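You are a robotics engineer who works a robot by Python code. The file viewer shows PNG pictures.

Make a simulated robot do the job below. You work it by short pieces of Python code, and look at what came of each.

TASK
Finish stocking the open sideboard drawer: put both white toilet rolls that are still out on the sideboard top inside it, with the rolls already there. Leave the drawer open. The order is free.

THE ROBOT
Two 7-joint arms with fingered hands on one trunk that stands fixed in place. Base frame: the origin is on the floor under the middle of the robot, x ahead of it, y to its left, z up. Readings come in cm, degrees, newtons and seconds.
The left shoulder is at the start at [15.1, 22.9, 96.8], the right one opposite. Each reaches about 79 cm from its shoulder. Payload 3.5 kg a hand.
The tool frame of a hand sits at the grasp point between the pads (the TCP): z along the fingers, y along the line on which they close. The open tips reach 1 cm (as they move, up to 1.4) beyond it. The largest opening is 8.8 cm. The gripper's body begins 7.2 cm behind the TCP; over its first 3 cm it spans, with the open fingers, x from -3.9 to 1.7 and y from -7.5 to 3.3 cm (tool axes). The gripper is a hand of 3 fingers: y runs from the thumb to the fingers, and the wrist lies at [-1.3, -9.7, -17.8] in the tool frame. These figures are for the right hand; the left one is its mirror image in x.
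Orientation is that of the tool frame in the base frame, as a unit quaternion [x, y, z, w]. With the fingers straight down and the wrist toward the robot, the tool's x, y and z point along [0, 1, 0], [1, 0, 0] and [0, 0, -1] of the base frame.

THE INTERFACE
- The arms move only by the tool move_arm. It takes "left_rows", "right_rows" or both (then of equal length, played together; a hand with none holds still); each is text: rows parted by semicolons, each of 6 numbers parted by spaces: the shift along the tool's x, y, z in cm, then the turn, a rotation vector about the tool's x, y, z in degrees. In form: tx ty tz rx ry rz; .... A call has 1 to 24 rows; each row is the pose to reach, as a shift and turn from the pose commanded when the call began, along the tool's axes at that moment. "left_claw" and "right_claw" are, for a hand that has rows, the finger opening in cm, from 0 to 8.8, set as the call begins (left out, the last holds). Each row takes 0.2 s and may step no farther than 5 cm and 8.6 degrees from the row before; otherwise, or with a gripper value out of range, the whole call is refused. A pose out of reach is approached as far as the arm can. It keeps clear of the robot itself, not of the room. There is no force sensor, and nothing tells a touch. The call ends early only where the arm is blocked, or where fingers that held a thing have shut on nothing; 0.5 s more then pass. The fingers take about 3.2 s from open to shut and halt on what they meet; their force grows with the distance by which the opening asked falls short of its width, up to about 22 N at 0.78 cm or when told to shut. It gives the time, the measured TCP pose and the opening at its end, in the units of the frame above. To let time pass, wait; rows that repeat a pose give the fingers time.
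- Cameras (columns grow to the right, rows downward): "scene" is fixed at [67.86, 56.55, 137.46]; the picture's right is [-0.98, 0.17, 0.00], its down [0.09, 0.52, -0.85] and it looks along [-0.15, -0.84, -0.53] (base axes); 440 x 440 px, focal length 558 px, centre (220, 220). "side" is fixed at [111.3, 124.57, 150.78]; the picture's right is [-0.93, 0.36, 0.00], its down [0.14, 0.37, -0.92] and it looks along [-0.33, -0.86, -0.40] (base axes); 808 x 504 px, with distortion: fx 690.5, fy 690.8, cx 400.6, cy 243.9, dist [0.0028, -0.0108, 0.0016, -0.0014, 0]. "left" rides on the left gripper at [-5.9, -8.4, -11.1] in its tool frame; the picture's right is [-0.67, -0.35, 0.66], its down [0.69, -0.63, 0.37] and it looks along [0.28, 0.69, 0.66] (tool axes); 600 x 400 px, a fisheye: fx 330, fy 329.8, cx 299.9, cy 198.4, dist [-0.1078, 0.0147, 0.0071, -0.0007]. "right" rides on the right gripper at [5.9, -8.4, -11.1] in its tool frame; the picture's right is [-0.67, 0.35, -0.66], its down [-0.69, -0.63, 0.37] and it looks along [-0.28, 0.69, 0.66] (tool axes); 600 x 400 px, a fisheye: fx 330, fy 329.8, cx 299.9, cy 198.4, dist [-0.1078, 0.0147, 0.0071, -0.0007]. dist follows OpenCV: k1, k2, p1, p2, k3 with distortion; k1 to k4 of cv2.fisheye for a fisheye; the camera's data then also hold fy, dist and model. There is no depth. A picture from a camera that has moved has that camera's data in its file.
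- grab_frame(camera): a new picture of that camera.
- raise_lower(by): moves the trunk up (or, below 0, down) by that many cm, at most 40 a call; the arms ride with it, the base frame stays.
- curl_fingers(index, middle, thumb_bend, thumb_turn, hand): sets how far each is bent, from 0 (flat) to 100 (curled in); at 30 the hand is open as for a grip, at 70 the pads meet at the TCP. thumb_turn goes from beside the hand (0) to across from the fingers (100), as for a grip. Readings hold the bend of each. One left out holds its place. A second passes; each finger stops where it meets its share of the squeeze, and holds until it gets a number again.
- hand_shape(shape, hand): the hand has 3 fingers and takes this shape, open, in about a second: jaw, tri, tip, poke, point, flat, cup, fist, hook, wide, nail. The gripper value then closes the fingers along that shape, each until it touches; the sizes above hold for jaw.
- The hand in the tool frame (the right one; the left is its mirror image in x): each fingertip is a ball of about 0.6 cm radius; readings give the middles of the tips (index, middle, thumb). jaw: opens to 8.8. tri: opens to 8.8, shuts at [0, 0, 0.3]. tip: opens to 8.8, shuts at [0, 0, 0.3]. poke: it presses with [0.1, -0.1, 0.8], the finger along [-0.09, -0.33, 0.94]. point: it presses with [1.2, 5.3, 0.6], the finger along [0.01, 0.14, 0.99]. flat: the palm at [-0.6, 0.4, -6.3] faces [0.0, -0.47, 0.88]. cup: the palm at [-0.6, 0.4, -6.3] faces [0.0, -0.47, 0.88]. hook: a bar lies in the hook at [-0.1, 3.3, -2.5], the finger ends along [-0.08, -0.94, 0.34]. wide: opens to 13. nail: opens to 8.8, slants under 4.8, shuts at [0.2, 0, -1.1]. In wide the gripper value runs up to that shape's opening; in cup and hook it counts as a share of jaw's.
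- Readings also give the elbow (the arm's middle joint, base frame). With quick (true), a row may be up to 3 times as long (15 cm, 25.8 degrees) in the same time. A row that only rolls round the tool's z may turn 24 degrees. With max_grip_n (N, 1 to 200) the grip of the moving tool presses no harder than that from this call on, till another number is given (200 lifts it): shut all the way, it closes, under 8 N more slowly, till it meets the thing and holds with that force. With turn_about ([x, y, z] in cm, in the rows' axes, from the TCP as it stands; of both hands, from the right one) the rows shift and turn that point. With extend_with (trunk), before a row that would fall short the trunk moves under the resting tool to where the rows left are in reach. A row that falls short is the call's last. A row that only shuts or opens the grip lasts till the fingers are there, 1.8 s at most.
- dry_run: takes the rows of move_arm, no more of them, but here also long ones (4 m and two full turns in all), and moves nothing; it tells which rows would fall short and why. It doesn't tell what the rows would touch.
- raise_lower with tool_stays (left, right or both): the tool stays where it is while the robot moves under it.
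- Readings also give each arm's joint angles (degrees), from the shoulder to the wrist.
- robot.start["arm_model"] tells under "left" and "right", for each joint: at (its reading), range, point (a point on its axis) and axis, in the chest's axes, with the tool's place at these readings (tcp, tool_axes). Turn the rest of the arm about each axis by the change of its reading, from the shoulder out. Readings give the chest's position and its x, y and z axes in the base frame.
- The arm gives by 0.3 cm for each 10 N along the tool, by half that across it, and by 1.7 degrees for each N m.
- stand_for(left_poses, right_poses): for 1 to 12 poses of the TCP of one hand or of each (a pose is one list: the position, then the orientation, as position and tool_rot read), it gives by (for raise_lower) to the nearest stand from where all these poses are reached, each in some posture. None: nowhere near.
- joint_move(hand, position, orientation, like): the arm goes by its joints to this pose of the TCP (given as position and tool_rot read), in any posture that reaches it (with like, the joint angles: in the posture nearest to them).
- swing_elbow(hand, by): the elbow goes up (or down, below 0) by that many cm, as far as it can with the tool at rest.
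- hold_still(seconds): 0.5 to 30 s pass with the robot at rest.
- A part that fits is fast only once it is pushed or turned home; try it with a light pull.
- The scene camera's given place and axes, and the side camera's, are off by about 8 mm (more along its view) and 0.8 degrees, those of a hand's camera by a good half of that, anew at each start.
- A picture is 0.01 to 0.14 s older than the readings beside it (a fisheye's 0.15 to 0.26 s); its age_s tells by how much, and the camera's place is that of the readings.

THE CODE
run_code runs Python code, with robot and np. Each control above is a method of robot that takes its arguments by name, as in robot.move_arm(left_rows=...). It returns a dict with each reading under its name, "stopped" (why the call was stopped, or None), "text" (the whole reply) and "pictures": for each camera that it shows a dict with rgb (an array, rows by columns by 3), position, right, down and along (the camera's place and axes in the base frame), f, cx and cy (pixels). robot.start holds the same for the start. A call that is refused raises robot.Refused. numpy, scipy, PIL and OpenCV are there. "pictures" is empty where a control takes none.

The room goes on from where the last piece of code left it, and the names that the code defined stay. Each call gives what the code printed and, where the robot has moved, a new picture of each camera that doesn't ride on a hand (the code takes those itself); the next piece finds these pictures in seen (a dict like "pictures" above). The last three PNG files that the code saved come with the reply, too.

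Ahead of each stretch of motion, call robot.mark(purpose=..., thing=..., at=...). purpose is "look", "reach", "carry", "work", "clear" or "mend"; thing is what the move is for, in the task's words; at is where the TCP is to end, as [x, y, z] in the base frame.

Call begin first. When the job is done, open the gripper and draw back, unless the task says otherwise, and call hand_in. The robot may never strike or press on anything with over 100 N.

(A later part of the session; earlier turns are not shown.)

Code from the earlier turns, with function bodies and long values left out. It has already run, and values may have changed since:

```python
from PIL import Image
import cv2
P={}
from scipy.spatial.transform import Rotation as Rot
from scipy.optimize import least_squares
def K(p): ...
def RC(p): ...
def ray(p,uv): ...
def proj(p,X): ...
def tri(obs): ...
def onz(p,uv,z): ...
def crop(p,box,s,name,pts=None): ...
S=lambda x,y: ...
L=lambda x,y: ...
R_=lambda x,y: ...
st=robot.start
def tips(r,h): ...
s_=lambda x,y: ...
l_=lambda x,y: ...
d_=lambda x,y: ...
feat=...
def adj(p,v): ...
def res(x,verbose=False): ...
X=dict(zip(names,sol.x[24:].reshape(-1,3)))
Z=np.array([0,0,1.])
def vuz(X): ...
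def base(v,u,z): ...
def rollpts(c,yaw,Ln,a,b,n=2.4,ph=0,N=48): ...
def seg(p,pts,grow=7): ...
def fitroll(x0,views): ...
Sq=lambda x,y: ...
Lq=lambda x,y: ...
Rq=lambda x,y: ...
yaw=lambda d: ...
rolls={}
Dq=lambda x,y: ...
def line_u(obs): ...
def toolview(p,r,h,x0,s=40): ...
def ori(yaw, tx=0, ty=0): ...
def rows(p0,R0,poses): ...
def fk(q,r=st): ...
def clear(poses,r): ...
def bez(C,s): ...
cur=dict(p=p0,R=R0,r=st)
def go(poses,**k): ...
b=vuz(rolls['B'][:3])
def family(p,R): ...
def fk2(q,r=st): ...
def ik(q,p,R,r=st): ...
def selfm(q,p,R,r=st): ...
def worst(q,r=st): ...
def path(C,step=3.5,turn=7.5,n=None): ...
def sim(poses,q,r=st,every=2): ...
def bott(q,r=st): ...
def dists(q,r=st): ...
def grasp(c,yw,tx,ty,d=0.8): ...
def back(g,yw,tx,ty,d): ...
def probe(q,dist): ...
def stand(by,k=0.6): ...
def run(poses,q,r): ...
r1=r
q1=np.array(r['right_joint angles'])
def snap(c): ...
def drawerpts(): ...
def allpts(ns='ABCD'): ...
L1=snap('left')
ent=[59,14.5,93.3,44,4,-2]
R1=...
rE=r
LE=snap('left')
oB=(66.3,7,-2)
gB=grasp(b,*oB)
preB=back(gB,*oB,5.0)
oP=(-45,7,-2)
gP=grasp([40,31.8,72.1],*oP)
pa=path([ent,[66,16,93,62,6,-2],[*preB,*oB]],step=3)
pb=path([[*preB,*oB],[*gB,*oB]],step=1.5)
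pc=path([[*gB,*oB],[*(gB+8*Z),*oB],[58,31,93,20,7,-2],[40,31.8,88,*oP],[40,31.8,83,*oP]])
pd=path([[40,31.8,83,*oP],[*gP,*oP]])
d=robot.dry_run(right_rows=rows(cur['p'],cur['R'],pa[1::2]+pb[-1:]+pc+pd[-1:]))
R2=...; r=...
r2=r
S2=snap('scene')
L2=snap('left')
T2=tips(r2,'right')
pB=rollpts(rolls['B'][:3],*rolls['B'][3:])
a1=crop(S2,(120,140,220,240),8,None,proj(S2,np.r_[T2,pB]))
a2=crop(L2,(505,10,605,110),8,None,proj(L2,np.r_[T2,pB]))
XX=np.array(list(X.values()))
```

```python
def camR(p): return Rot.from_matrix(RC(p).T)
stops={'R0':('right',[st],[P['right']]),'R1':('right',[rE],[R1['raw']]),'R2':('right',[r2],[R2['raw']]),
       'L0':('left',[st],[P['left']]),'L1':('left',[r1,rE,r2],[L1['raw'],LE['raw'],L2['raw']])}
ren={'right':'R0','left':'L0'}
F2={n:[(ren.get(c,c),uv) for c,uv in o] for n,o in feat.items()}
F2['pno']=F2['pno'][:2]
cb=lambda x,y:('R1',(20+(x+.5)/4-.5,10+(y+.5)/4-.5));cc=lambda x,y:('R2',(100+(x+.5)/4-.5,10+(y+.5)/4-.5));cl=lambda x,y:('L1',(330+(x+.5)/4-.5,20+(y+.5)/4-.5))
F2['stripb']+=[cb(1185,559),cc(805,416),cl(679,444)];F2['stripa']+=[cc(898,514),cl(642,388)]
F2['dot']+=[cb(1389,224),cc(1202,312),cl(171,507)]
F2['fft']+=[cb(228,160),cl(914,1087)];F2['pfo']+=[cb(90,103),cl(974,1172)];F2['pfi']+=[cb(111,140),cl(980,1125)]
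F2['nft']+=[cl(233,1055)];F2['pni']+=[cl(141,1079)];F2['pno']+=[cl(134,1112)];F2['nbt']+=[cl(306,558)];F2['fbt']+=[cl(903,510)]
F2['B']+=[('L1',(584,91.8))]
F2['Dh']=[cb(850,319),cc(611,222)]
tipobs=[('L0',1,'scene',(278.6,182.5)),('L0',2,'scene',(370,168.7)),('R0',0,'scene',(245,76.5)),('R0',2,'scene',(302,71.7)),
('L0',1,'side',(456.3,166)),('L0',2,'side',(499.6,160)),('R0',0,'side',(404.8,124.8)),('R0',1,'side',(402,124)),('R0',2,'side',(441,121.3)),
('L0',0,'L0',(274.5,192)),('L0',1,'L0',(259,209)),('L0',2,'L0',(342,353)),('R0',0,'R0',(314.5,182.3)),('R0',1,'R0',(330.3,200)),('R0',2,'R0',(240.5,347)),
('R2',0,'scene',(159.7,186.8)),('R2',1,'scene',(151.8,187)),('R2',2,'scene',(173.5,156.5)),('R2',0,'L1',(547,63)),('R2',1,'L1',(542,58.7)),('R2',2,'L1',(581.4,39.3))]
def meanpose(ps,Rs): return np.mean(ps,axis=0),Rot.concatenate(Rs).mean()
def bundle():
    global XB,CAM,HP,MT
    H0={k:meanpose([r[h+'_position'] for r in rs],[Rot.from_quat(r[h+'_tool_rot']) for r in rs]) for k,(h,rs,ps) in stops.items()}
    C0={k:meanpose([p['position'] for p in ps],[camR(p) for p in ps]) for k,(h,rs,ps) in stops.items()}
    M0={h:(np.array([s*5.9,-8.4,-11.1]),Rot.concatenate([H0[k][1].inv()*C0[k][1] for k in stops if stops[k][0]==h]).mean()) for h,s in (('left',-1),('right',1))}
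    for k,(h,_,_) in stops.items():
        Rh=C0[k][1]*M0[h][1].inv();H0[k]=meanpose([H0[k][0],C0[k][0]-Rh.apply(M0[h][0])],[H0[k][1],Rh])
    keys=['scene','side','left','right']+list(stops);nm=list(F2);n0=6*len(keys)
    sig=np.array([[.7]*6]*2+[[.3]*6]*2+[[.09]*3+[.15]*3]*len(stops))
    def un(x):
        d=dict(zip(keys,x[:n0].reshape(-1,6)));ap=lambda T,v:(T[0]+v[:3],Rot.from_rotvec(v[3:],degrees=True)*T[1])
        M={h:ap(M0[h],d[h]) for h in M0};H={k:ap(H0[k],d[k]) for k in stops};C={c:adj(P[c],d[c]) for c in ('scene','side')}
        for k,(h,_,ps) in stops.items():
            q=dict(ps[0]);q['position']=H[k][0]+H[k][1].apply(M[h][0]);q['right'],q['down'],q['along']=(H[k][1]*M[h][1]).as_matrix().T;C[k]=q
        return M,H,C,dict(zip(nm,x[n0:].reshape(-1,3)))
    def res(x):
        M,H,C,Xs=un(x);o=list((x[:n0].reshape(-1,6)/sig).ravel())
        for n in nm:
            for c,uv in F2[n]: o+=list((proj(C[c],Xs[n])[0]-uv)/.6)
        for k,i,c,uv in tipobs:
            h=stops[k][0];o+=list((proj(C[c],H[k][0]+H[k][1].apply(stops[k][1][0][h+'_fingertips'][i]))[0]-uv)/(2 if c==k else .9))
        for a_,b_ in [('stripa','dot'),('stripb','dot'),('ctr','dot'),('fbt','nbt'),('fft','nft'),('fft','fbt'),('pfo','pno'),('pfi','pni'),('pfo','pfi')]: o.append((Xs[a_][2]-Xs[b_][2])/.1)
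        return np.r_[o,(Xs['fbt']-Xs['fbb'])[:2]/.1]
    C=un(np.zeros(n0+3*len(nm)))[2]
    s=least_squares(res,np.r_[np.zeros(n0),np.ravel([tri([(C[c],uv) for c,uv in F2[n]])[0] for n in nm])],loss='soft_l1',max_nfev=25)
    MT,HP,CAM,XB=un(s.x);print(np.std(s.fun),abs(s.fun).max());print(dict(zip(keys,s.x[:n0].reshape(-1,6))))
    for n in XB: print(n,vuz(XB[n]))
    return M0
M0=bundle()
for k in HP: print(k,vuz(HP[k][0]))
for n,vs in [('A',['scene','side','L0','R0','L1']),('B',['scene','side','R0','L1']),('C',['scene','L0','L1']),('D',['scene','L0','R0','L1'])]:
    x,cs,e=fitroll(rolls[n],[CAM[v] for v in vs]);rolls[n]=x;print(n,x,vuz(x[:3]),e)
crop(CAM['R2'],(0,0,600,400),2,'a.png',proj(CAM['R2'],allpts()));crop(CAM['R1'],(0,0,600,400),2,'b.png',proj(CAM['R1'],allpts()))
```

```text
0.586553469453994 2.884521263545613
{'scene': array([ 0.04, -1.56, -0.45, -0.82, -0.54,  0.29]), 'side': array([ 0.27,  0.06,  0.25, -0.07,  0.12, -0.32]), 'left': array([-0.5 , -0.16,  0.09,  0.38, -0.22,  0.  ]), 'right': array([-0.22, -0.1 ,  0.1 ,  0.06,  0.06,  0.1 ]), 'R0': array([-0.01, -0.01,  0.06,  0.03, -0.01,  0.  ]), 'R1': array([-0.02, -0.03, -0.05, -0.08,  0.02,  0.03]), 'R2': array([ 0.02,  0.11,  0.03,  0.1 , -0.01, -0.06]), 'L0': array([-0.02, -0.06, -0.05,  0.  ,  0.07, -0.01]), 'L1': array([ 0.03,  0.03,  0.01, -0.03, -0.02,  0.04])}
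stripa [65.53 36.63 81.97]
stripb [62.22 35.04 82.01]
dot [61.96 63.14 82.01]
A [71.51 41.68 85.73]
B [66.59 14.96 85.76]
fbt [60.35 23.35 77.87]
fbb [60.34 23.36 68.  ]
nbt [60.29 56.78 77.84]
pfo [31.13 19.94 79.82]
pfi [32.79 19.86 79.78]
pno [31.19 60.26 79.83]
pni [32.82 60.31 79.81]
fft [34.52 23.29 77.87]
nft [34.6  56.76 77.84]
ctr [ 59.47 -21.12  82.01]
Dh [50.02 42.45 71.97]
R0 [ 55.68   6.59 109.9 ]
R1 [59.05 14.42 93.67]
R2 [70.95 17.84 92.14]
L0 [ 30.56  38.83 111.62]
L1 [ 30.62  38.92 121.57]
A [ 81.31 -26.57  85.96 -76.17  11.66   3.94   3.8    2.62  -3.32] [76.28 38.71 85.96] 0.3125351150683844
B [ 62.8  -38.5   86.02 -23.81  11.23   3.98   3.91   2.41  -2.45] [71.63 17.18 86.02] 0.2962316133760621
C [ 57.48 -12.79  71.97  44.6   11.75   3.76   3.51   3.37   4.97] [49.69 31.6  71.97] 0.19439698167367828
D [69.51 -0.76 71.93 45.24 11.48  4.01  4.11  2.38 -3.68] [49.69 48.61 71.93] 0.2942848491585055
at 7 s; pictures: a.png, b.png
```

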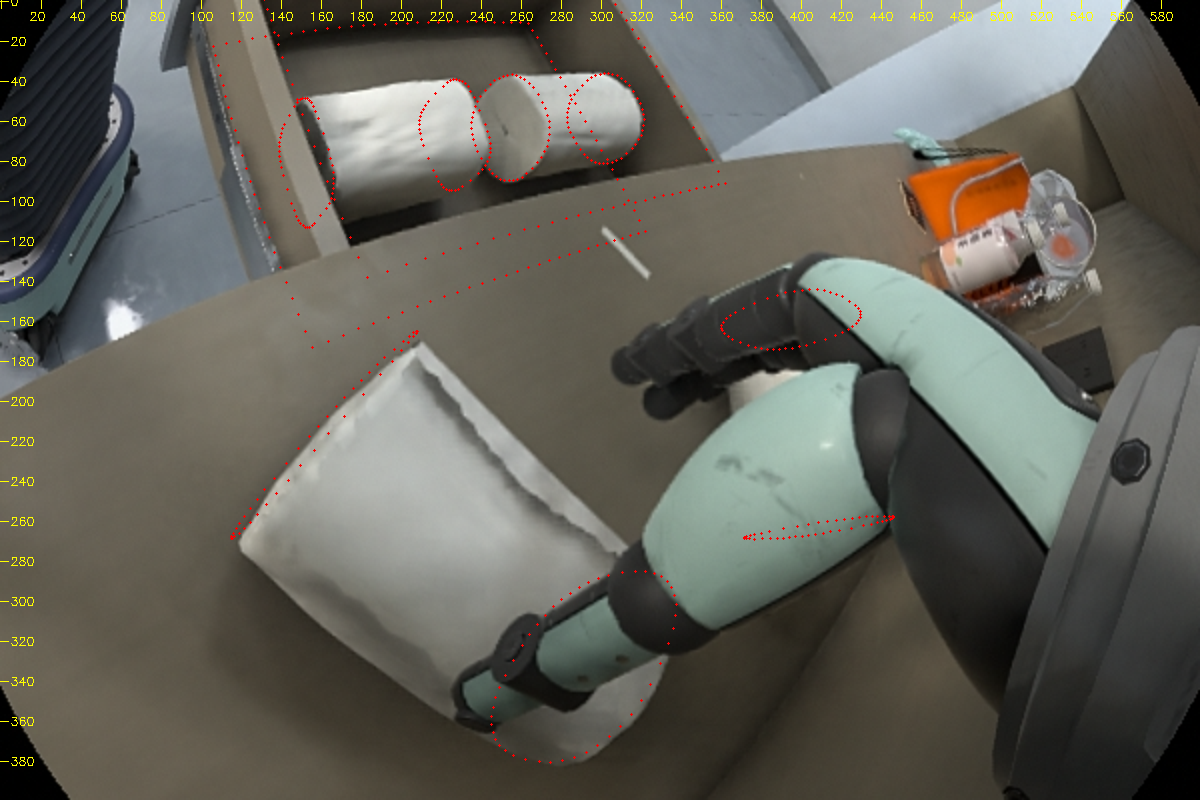

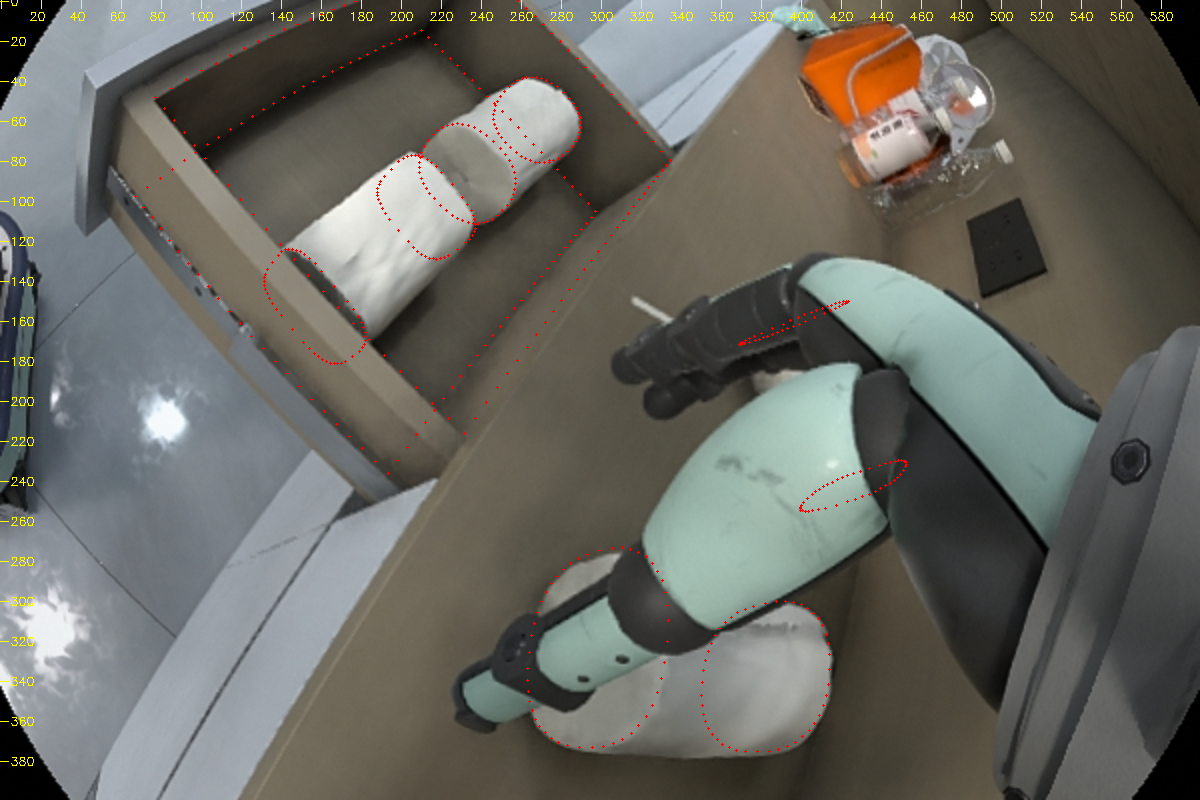

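```python
def snap(c,r=None):
    p=robot.grab_frame(camera=c)['pictures'][c];q=dict(p);q['raw']=p
    if c in ('scene','side'):
        for k in ('position','right','down','along'): q[k]=CAM[c][k]
    else:
        r=r or cur['r'];Rh=camR(p)*M0[c][1].inv()
        H=meanpose([r[c+'_position'],p['position']-Rh.apply(M0[c][0])],[Rot.from_quat(r[c+'_tool_rot']),Rh])
        q['position']=H[0]+H[1].apply(MT[c][0]);q['right'],q['down'],q['along']=(H[1]*MT[c][1]).as_matrix().T
    return q
def drawerpts():
    o=[]
    for z in (77.86,68.0):
        for v in (34.56,60.3): o+=[base(v,u,z) for u in np.linspace(23.3,56.8,30)]
        for u in (23.3,56.8): o+=[base(v,u,z) for v in np.linspace(34.56,60.3,24)]
    return np.array(o)
cur['p']=base(71.02,17.76,92.12);cur['R']=Rot.from_rotvec([0,-.3,.05],degrees=True)*cur['R']
b=np.array([71.7,17.17,85.9]);gB=grasp(b,*oB,d=0.6)
pb=path([[*vuz(cur['p']),*oB],[*back(gB,*oB,4),*oB],[*gB,*oB]],step=1.5)
sim(pb,cur['r']['right_joint angles'],cur['r'])
robot.mark(purpose='reach',thing='nearer white toilet roll on the sideboard top',at=[float(x) for x in base(*gB)])
r=go(pb)
if not r['stopped']:
    r=go([(cur['p'],cur['R'])],right_claw=0,max_grip_n=12)
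print(r['right_fingertips'],r['right_bend'])
R3=snap('right');S3=snap('scene');L3=snap('left');pB=rollpts(rolls['B'][:3],*rolls['B'][3:])
crop(R3,(0,0,600,400),2,'a.png',proj(R3,allpts()))
Image.fromarray(np.hstack([crop(S3,(120,140,220,240),8,None,proj(S3,pB)),crop(L3,(505,10,605,110),8,None,proj(L3,pB))])).save('b.png')
```

```text
0 [71.1 17.7 91.6] [  73.   61.  -29.   56.  127. -110.  -25.] [ 54.  -8. 104.] (4.0, 'white')
2 [71.4 17.4 89.3] [  70.   60.  -28.   55.  125. -107.  -28.] [ 54.  -8. 102.] (3.4, 'white')
4 [71.7 17.2 87.1] [  68.   59.  -28.   55.  124. -105.  -30.] [ 54.  -8. 101.] (2.8, 'white')
5 [71.7 17.1 86.5] [  68.   59.  -28.   55.  123. -104.  -31.] [ 54.  -8. 101.] (2.7, 'white')
None 8.1 tcp [71.71 17.06 86.6 ] aim [71.71 17.15 86.51] rot err [0.21 0.26 0.08] w 8.8 elbow [ 53.54  -8.33 101.13] [67.4, 59.4, -27.4, 55.8, 123.8, -104.8, -30.2] [4.68, -0.1, 107.16]
None 13.0 tcp [71.52 17.11 86.67] aim [71.71 17.15 86.51] rot err [0.18 0.15 0.2 ] w 2.95 elbow [ 53.37  -8.94 101.23] [67.3, 59.5, -27.4, 56.3, 123.8, -104.7, -30.1] [4.7, -0.1, 107.16]
[[0.4, 1.19, 0.28], [-0.85, 2.0, 0.26], [0.09, -2.76, 0.19]] [65.0, 59.0, 55.0, 100.0]
at 14 s; pictures: scene, side, a.png, b.png
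```

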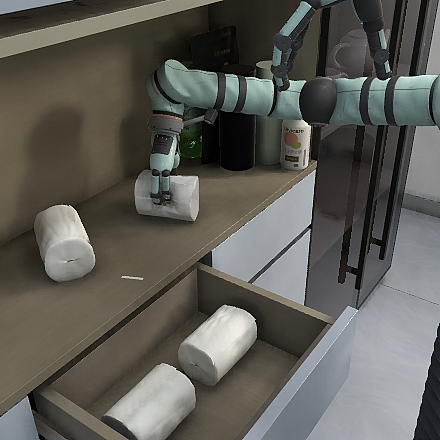

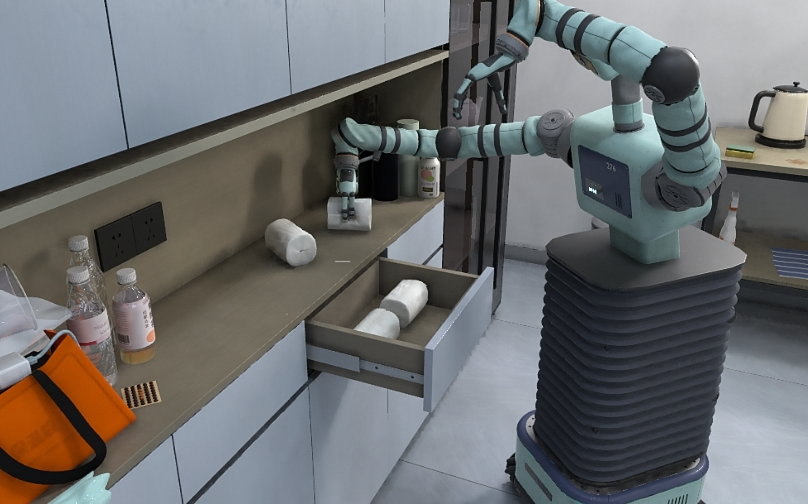

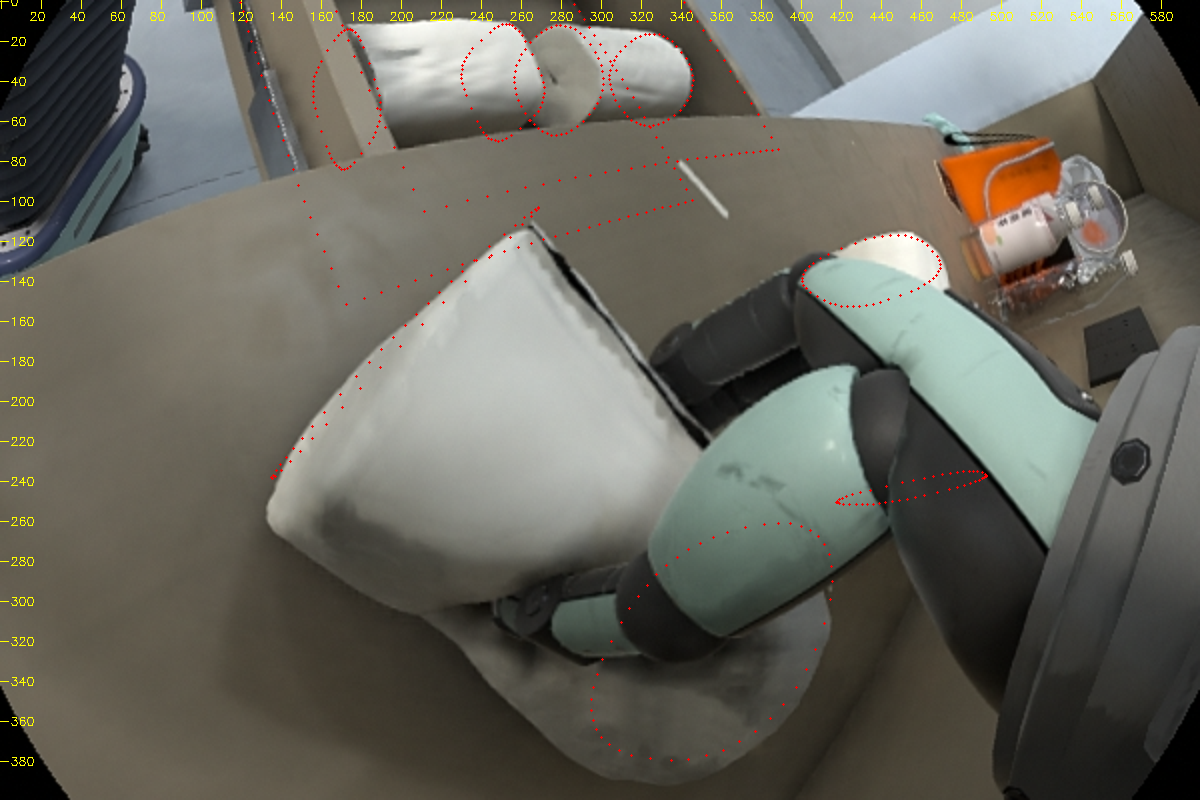

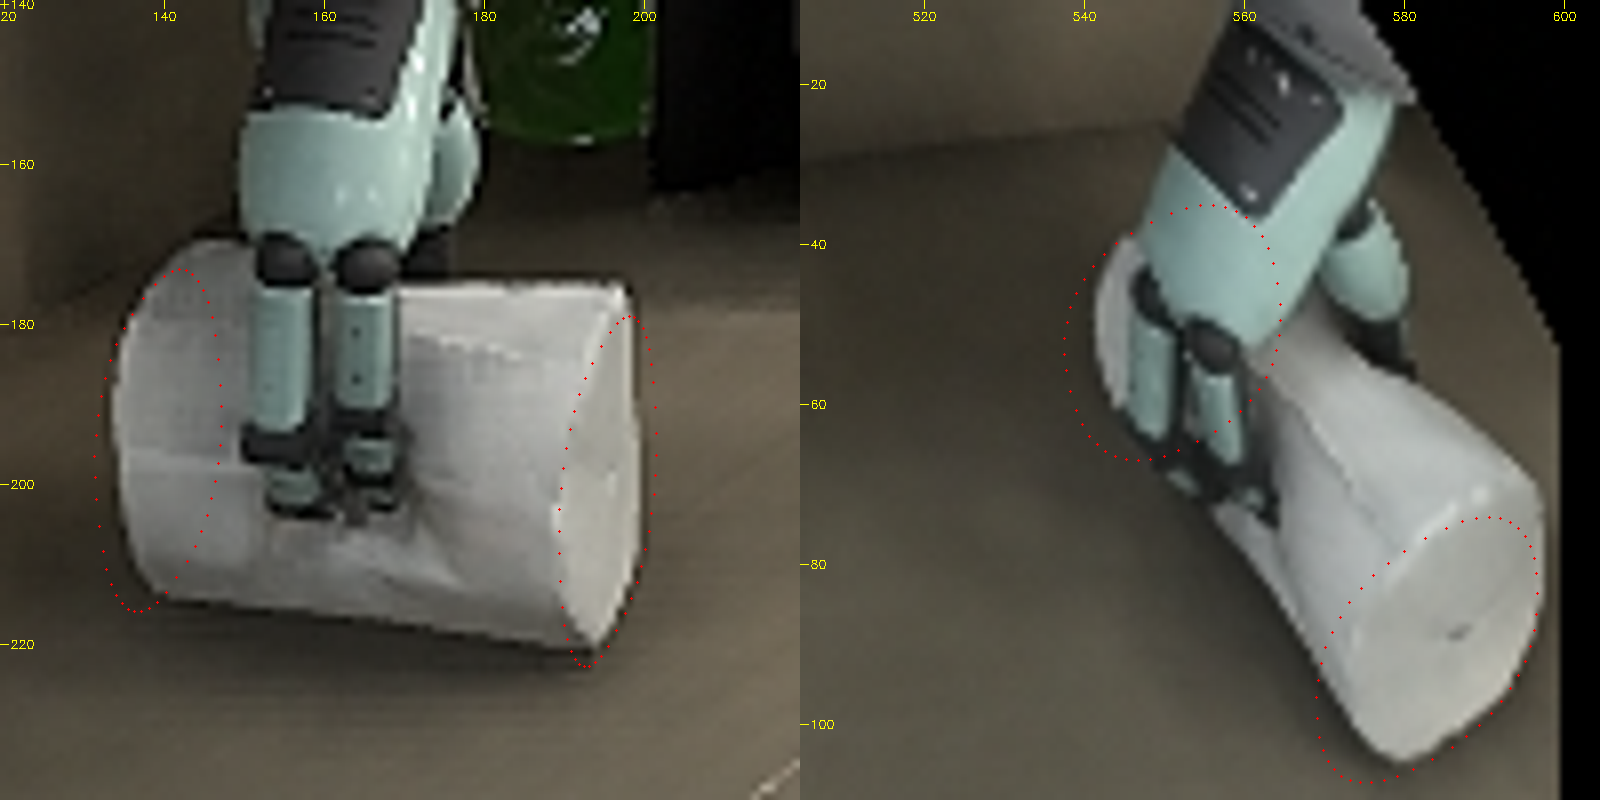

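```python
oP=(-45,6,-2);gP=np.array([40.1,31.6,72.5])
robot.mark(purpose='carry',thing='nearer white toilet roll, into the open drawer',at=[float(x) for x in base(*gP)])
up=[*(gB+[-2.5,1.0,5.0]),61,7,-2]
pl=path([[*gB,*oB],[*(gB+4*Z),*oB],up],step=1.5)
r=go([(cur['p'],cur['R'])]+pl,right_claw=5.3)
print(r['right_fingertips'],r['right_bend'])
R3=snap('right');S3=snap('scene');L3=snap('left')
crop(R3,(0,0,600,400),2,'a.png')
Image.fromarray(np.hstack([crop(S3,(125,130,225,230),8,None),crop(L3,(500,10,600,110),8,None)])).save('b.png')
```

```text
None 16.4 tcp [69.06 18.   91.77] aim [69.21 18.15 91.51] rot err [-0.01  0.2   0.1 ] w 4.96 elbow [ 53.82 -10.63 103.04] [68.7, 64.3, -28.5, 68.0, 125.3, -104.4, -15.0] [4.69, -0.1, 107.16]
[[0.49, 3.06, 0.2], [-0.84, 3.08, 0.47], [0.02, -3.09, 0.33]] [47.0, 47.0, 47.0, 100.0]
at 17 s; pictures: scene, side, a.png, b.png
```

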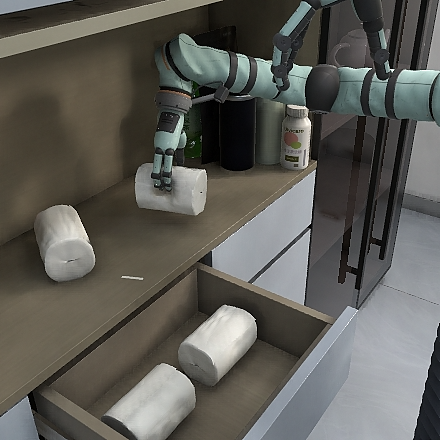

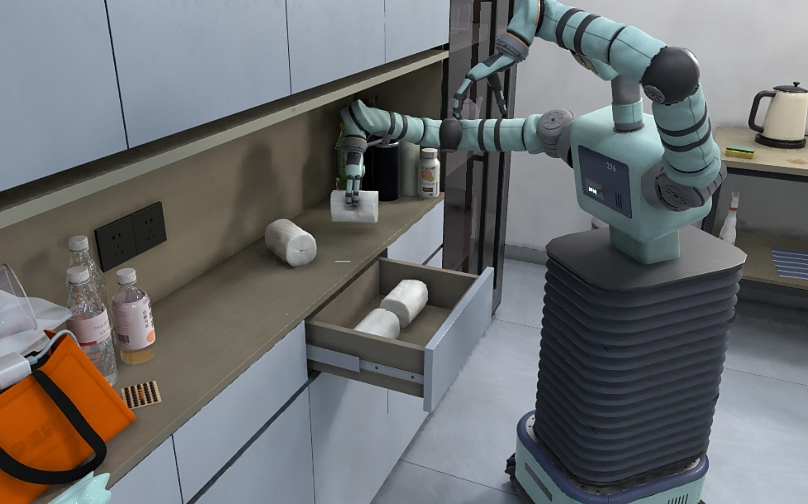

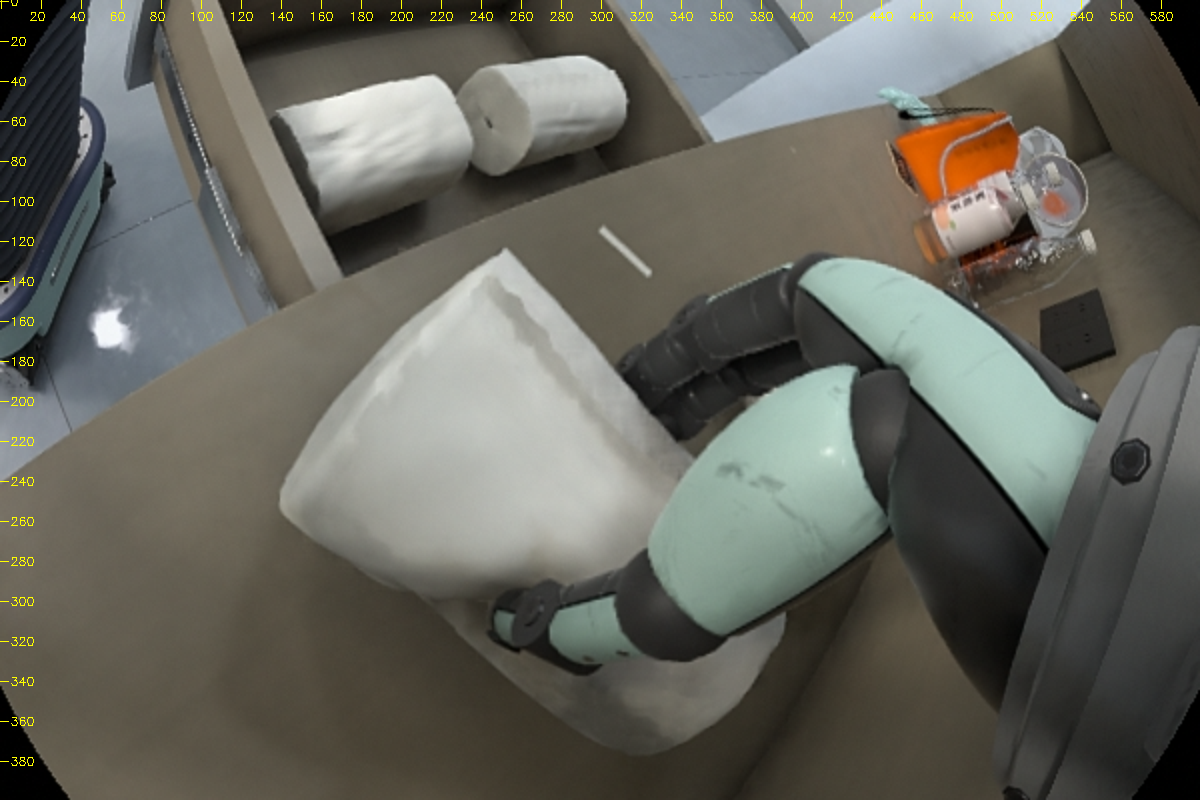

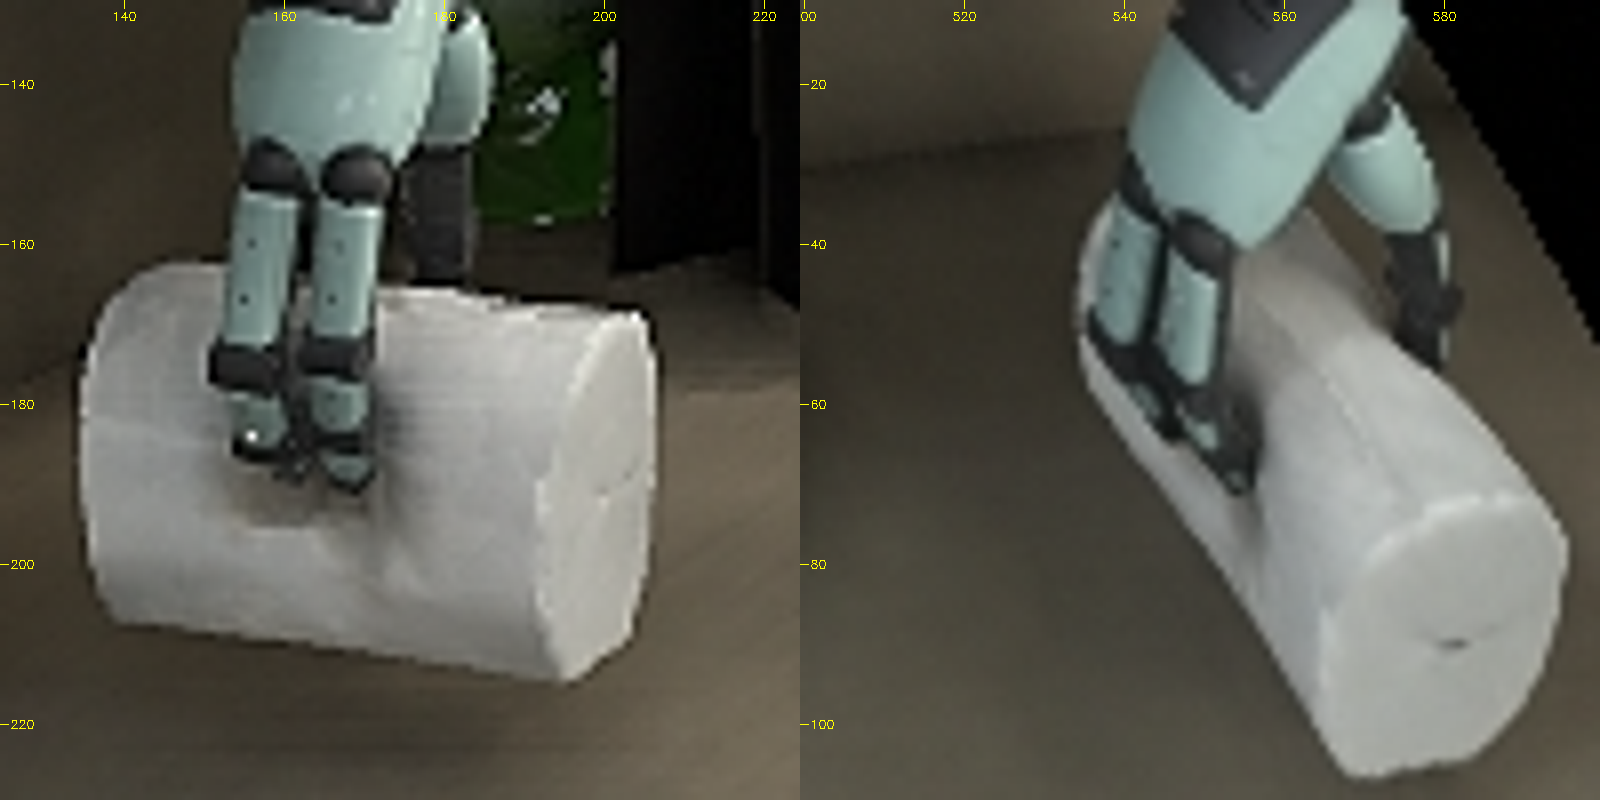

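```python
def hole(S,su,L,lu):
    x,e=tri([(S,su),(L,lu)]);return x,e
x,e=hole(S3,(199.6,191.2),L3,(580.5,89.8))
Rr=Rot.from_quat(r['right_tool_rot']);print(vuz(x),e,Rr.inv().apply(x-r['right_position']), 'before',ori(*oB).inv().apply(XB['B']-base(*gB)))
R4=snap('right')
def flow(A,B,pts):
    g=lambda p:cv2.cvtColor(p['rgb'],cv2.COLOR_RGB2GRAY)
    p=np.array(pts,np.float32).reshape(-1,1,2);n,_,_=cv2.calcOpticalFlowPyrLK(g(A),g(B),p,None);return (n-p)[:,0]
print(flow(R3,R4,[(252,127),(142,250),(190,185)]))
pc=path([up,[60,28,92.5,20,7,-2],[43,31.6,90,-42,7,-2],[40.1,31.6,83,-45,7,-2]])
sim(pc,r['right_joint angles'],r)
print(robot.dry_run(right_rows=rows(cur['p'],cur['R'],pc+[(base(*gP),ori(-45,7,-2))]))['text'])
```

```text
[64.16 16.6  89.36] [array([0.4, 0.3]), array([-0.2, -0.5])] [5.17 0.31 2.23] before [ 5.59 -0.09  0.57]
[[ 2.19 -0.2 ]
 [-1.24 -4.59]
 [ 4.51 -9.88]]
0 [68.4 18.9 91.6] [  68.   64.  -29.   70.  122. -101.  -12.] [ 54. -10. 103.] (2.8, 'white')
2 [65.3 21.7 91.7] [ 68.  65. -32.  82. 113. -93.   9.] [ 54. -11. 103.] (2.7, 'white')
4 [61.6 24.2 91.6] [ 70.  65. -38.  92. 102. -90.  35.] [ 54. -10. 103.] (3.2, 'white')
6 [57.7 26.2 91.2] [ 74.  64. -45. 100.  95. -95.  63.] [ 54.  -9. 104.] (4.2, 'white')
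8 [53.8 28.  90.6] [  80.   60.  -53.  105.   92. -105.   93.] [ 54.  -6. 105.] (6.1, 'white')
10 [49.6 29.5 89.5] [  86.   54.  -61.  107.   96. -116.  122.] [ 53.  -2. 106.] (9.5, 'white')
12 [45.2 30.7 87.8] [  93.   46.  -71.  106.  105. -125.  151.] [ 52.   3. 107.] (10.0, 'lefthand')
14 [40.9 31.5 84.4] [  97.   38.  -80.  103.  111. -128.  173.] [ 49.   7. 107.] (5.1, 'panel')
15 [40.1 31.6 83. ] [  97.   36.  -82.  102.  110. -127.  175.] [ 49.   8. 107.] (3.6, 'panel')
every row is in reach
right fingertips at the last pose, as now bent (base frame): [[53.2, -7.8, 71.9], [52.2, -8.8, 71.8], [48.5, -3.8, 72.6]]
at 18 s; pictures: scene, side
```

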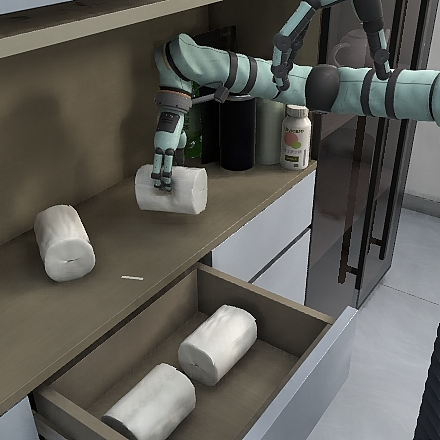

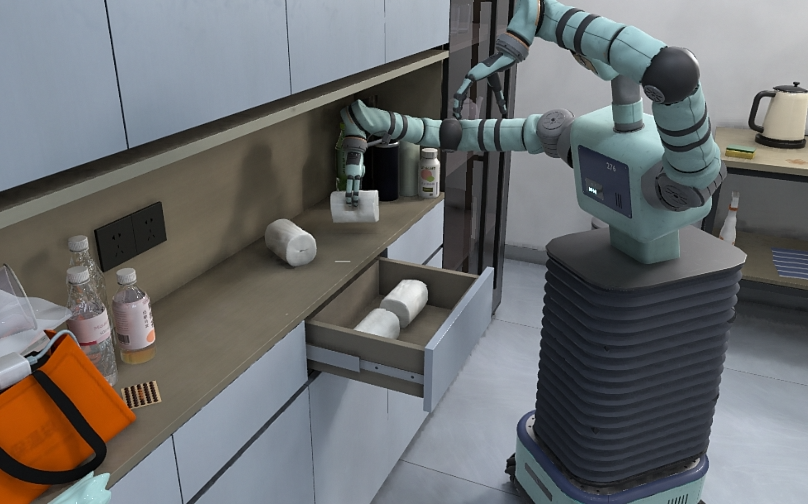

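```python
R5=snap('right');S5=snap('scene');L5=snap('left')
Image.fromarray(np.hstack([crop(p,(120,100,420,400),2,None) for p in (R3,R4,R5)])).save('a.png')
Image.fromarray(np.hstack([crop(S5,(125,130,225,230),8,None),crop(L5,(500,10,600,110),8,None)])).save('b.png')
g=robot.grab_frame(camera='side');print(g['text'])
```

```text
taken
at 18 s; pictures: a.png, b.png
```

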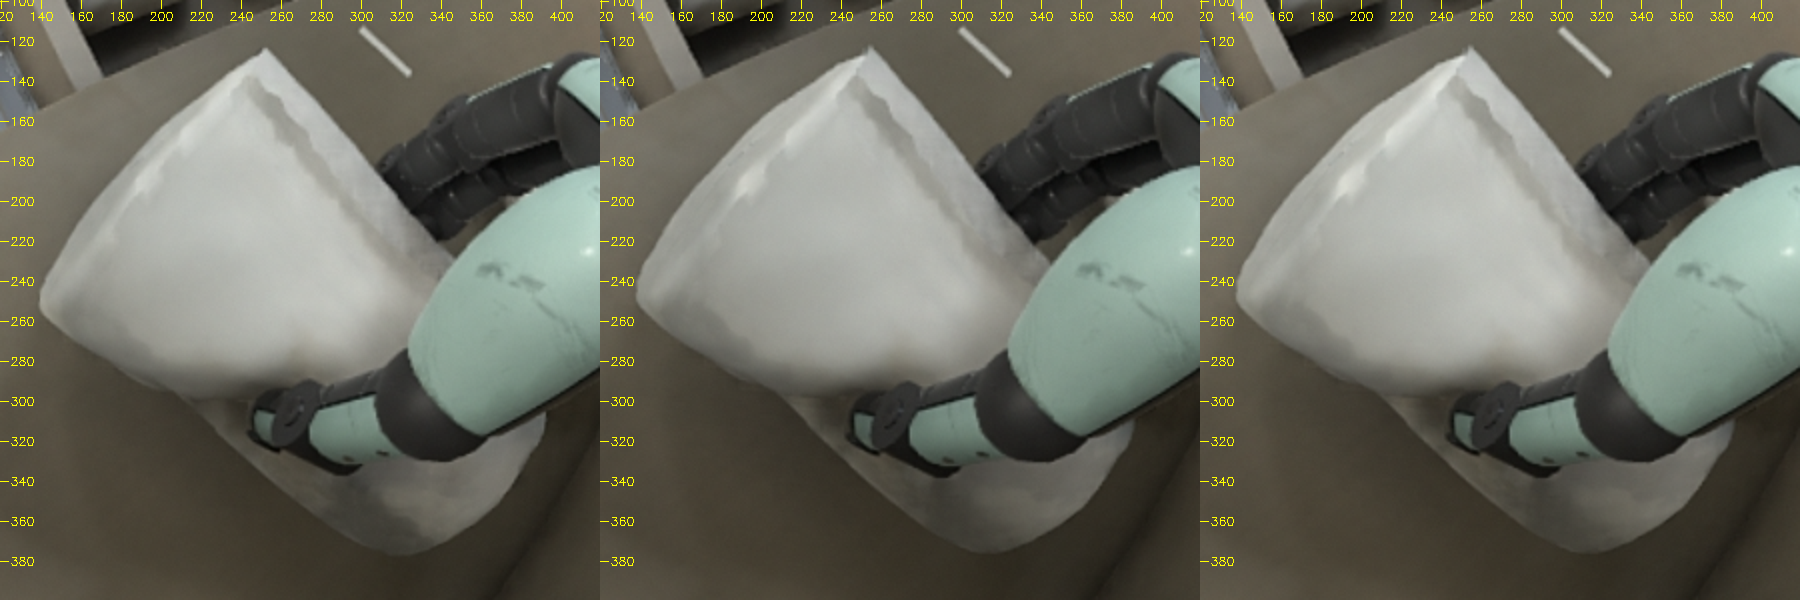

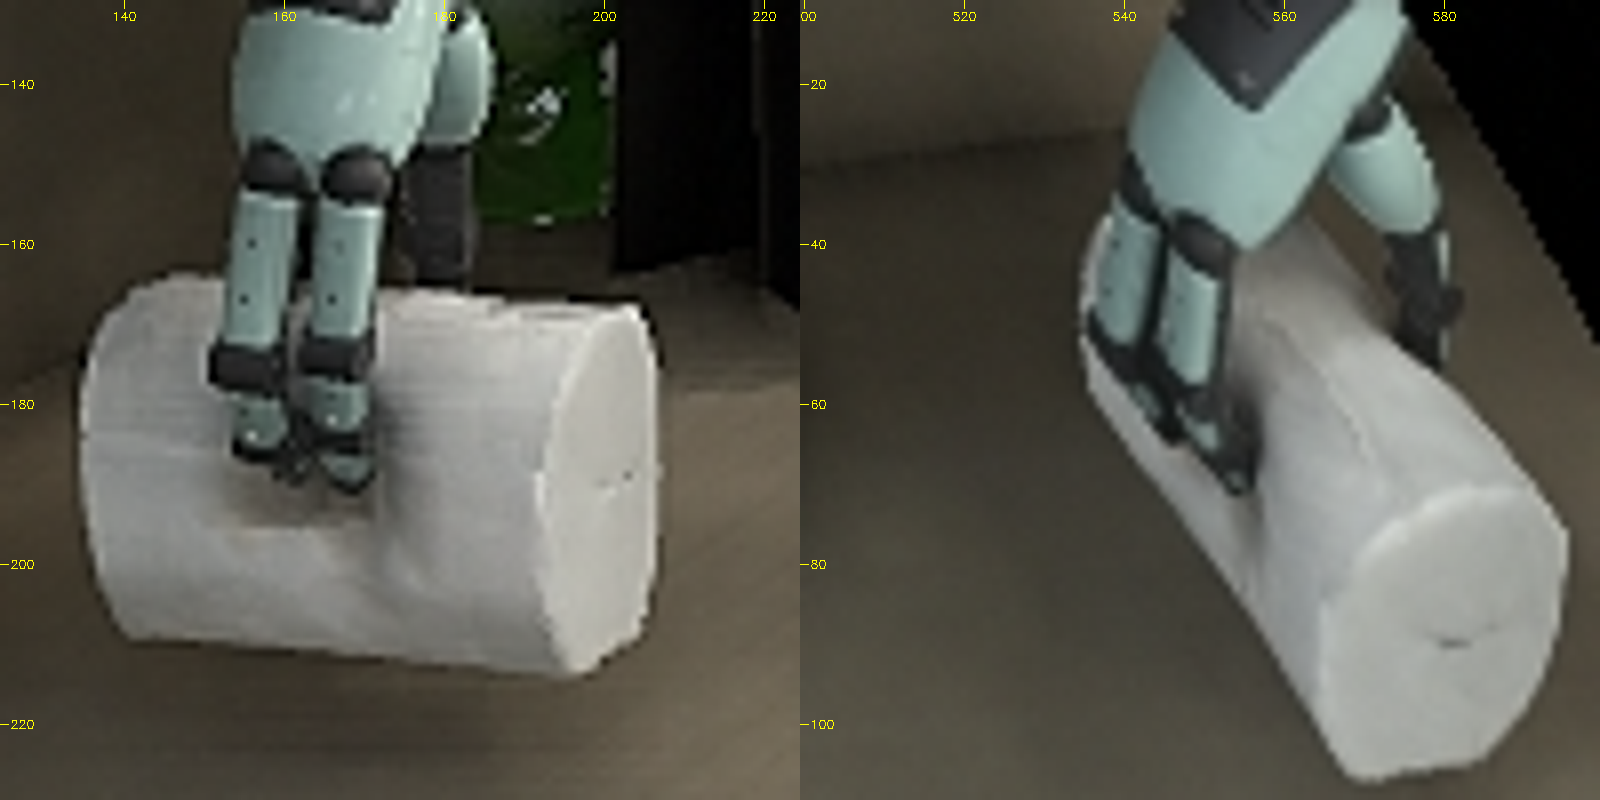

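```python
pc=path([up,[60,28,93.5,20,7,-2],[43,31.6,91,-42,7,-2],[40.1,31.6,83.5,-45,7,-2]],turn=7)
r=go(pc)
R6=snap('right');S6=snap('scene');L6=snap('left');D6=snap('side')
crop(R6,(0,0,600,400),2,'a.png',proj(R6,allpts('CD')))
Image.fromarray(np.hstack([crop(S6,(170,230,370,440),4,None),crop(D6,(370,200,510,340),6,None)])).save('b.png')
crop(L6,(350,130,600,330),4,'c.png',proj(L6,allpts('CD')))
```

```text
None 22.2 tcp [40.12 31.78 83.61] aim [40.1 31.6 83.5] rot err [ 0.11  0.11 -0.01] w 4.99 elbow [ 48.59   8.41 110.46] [104.7, 37.3, -89.1, 103.2, 111.7, -118.4, 173.0] [4.72, -0.12, 107.0]
at 22 s; pictures: scene, side, a.png, b.png, c.png
```

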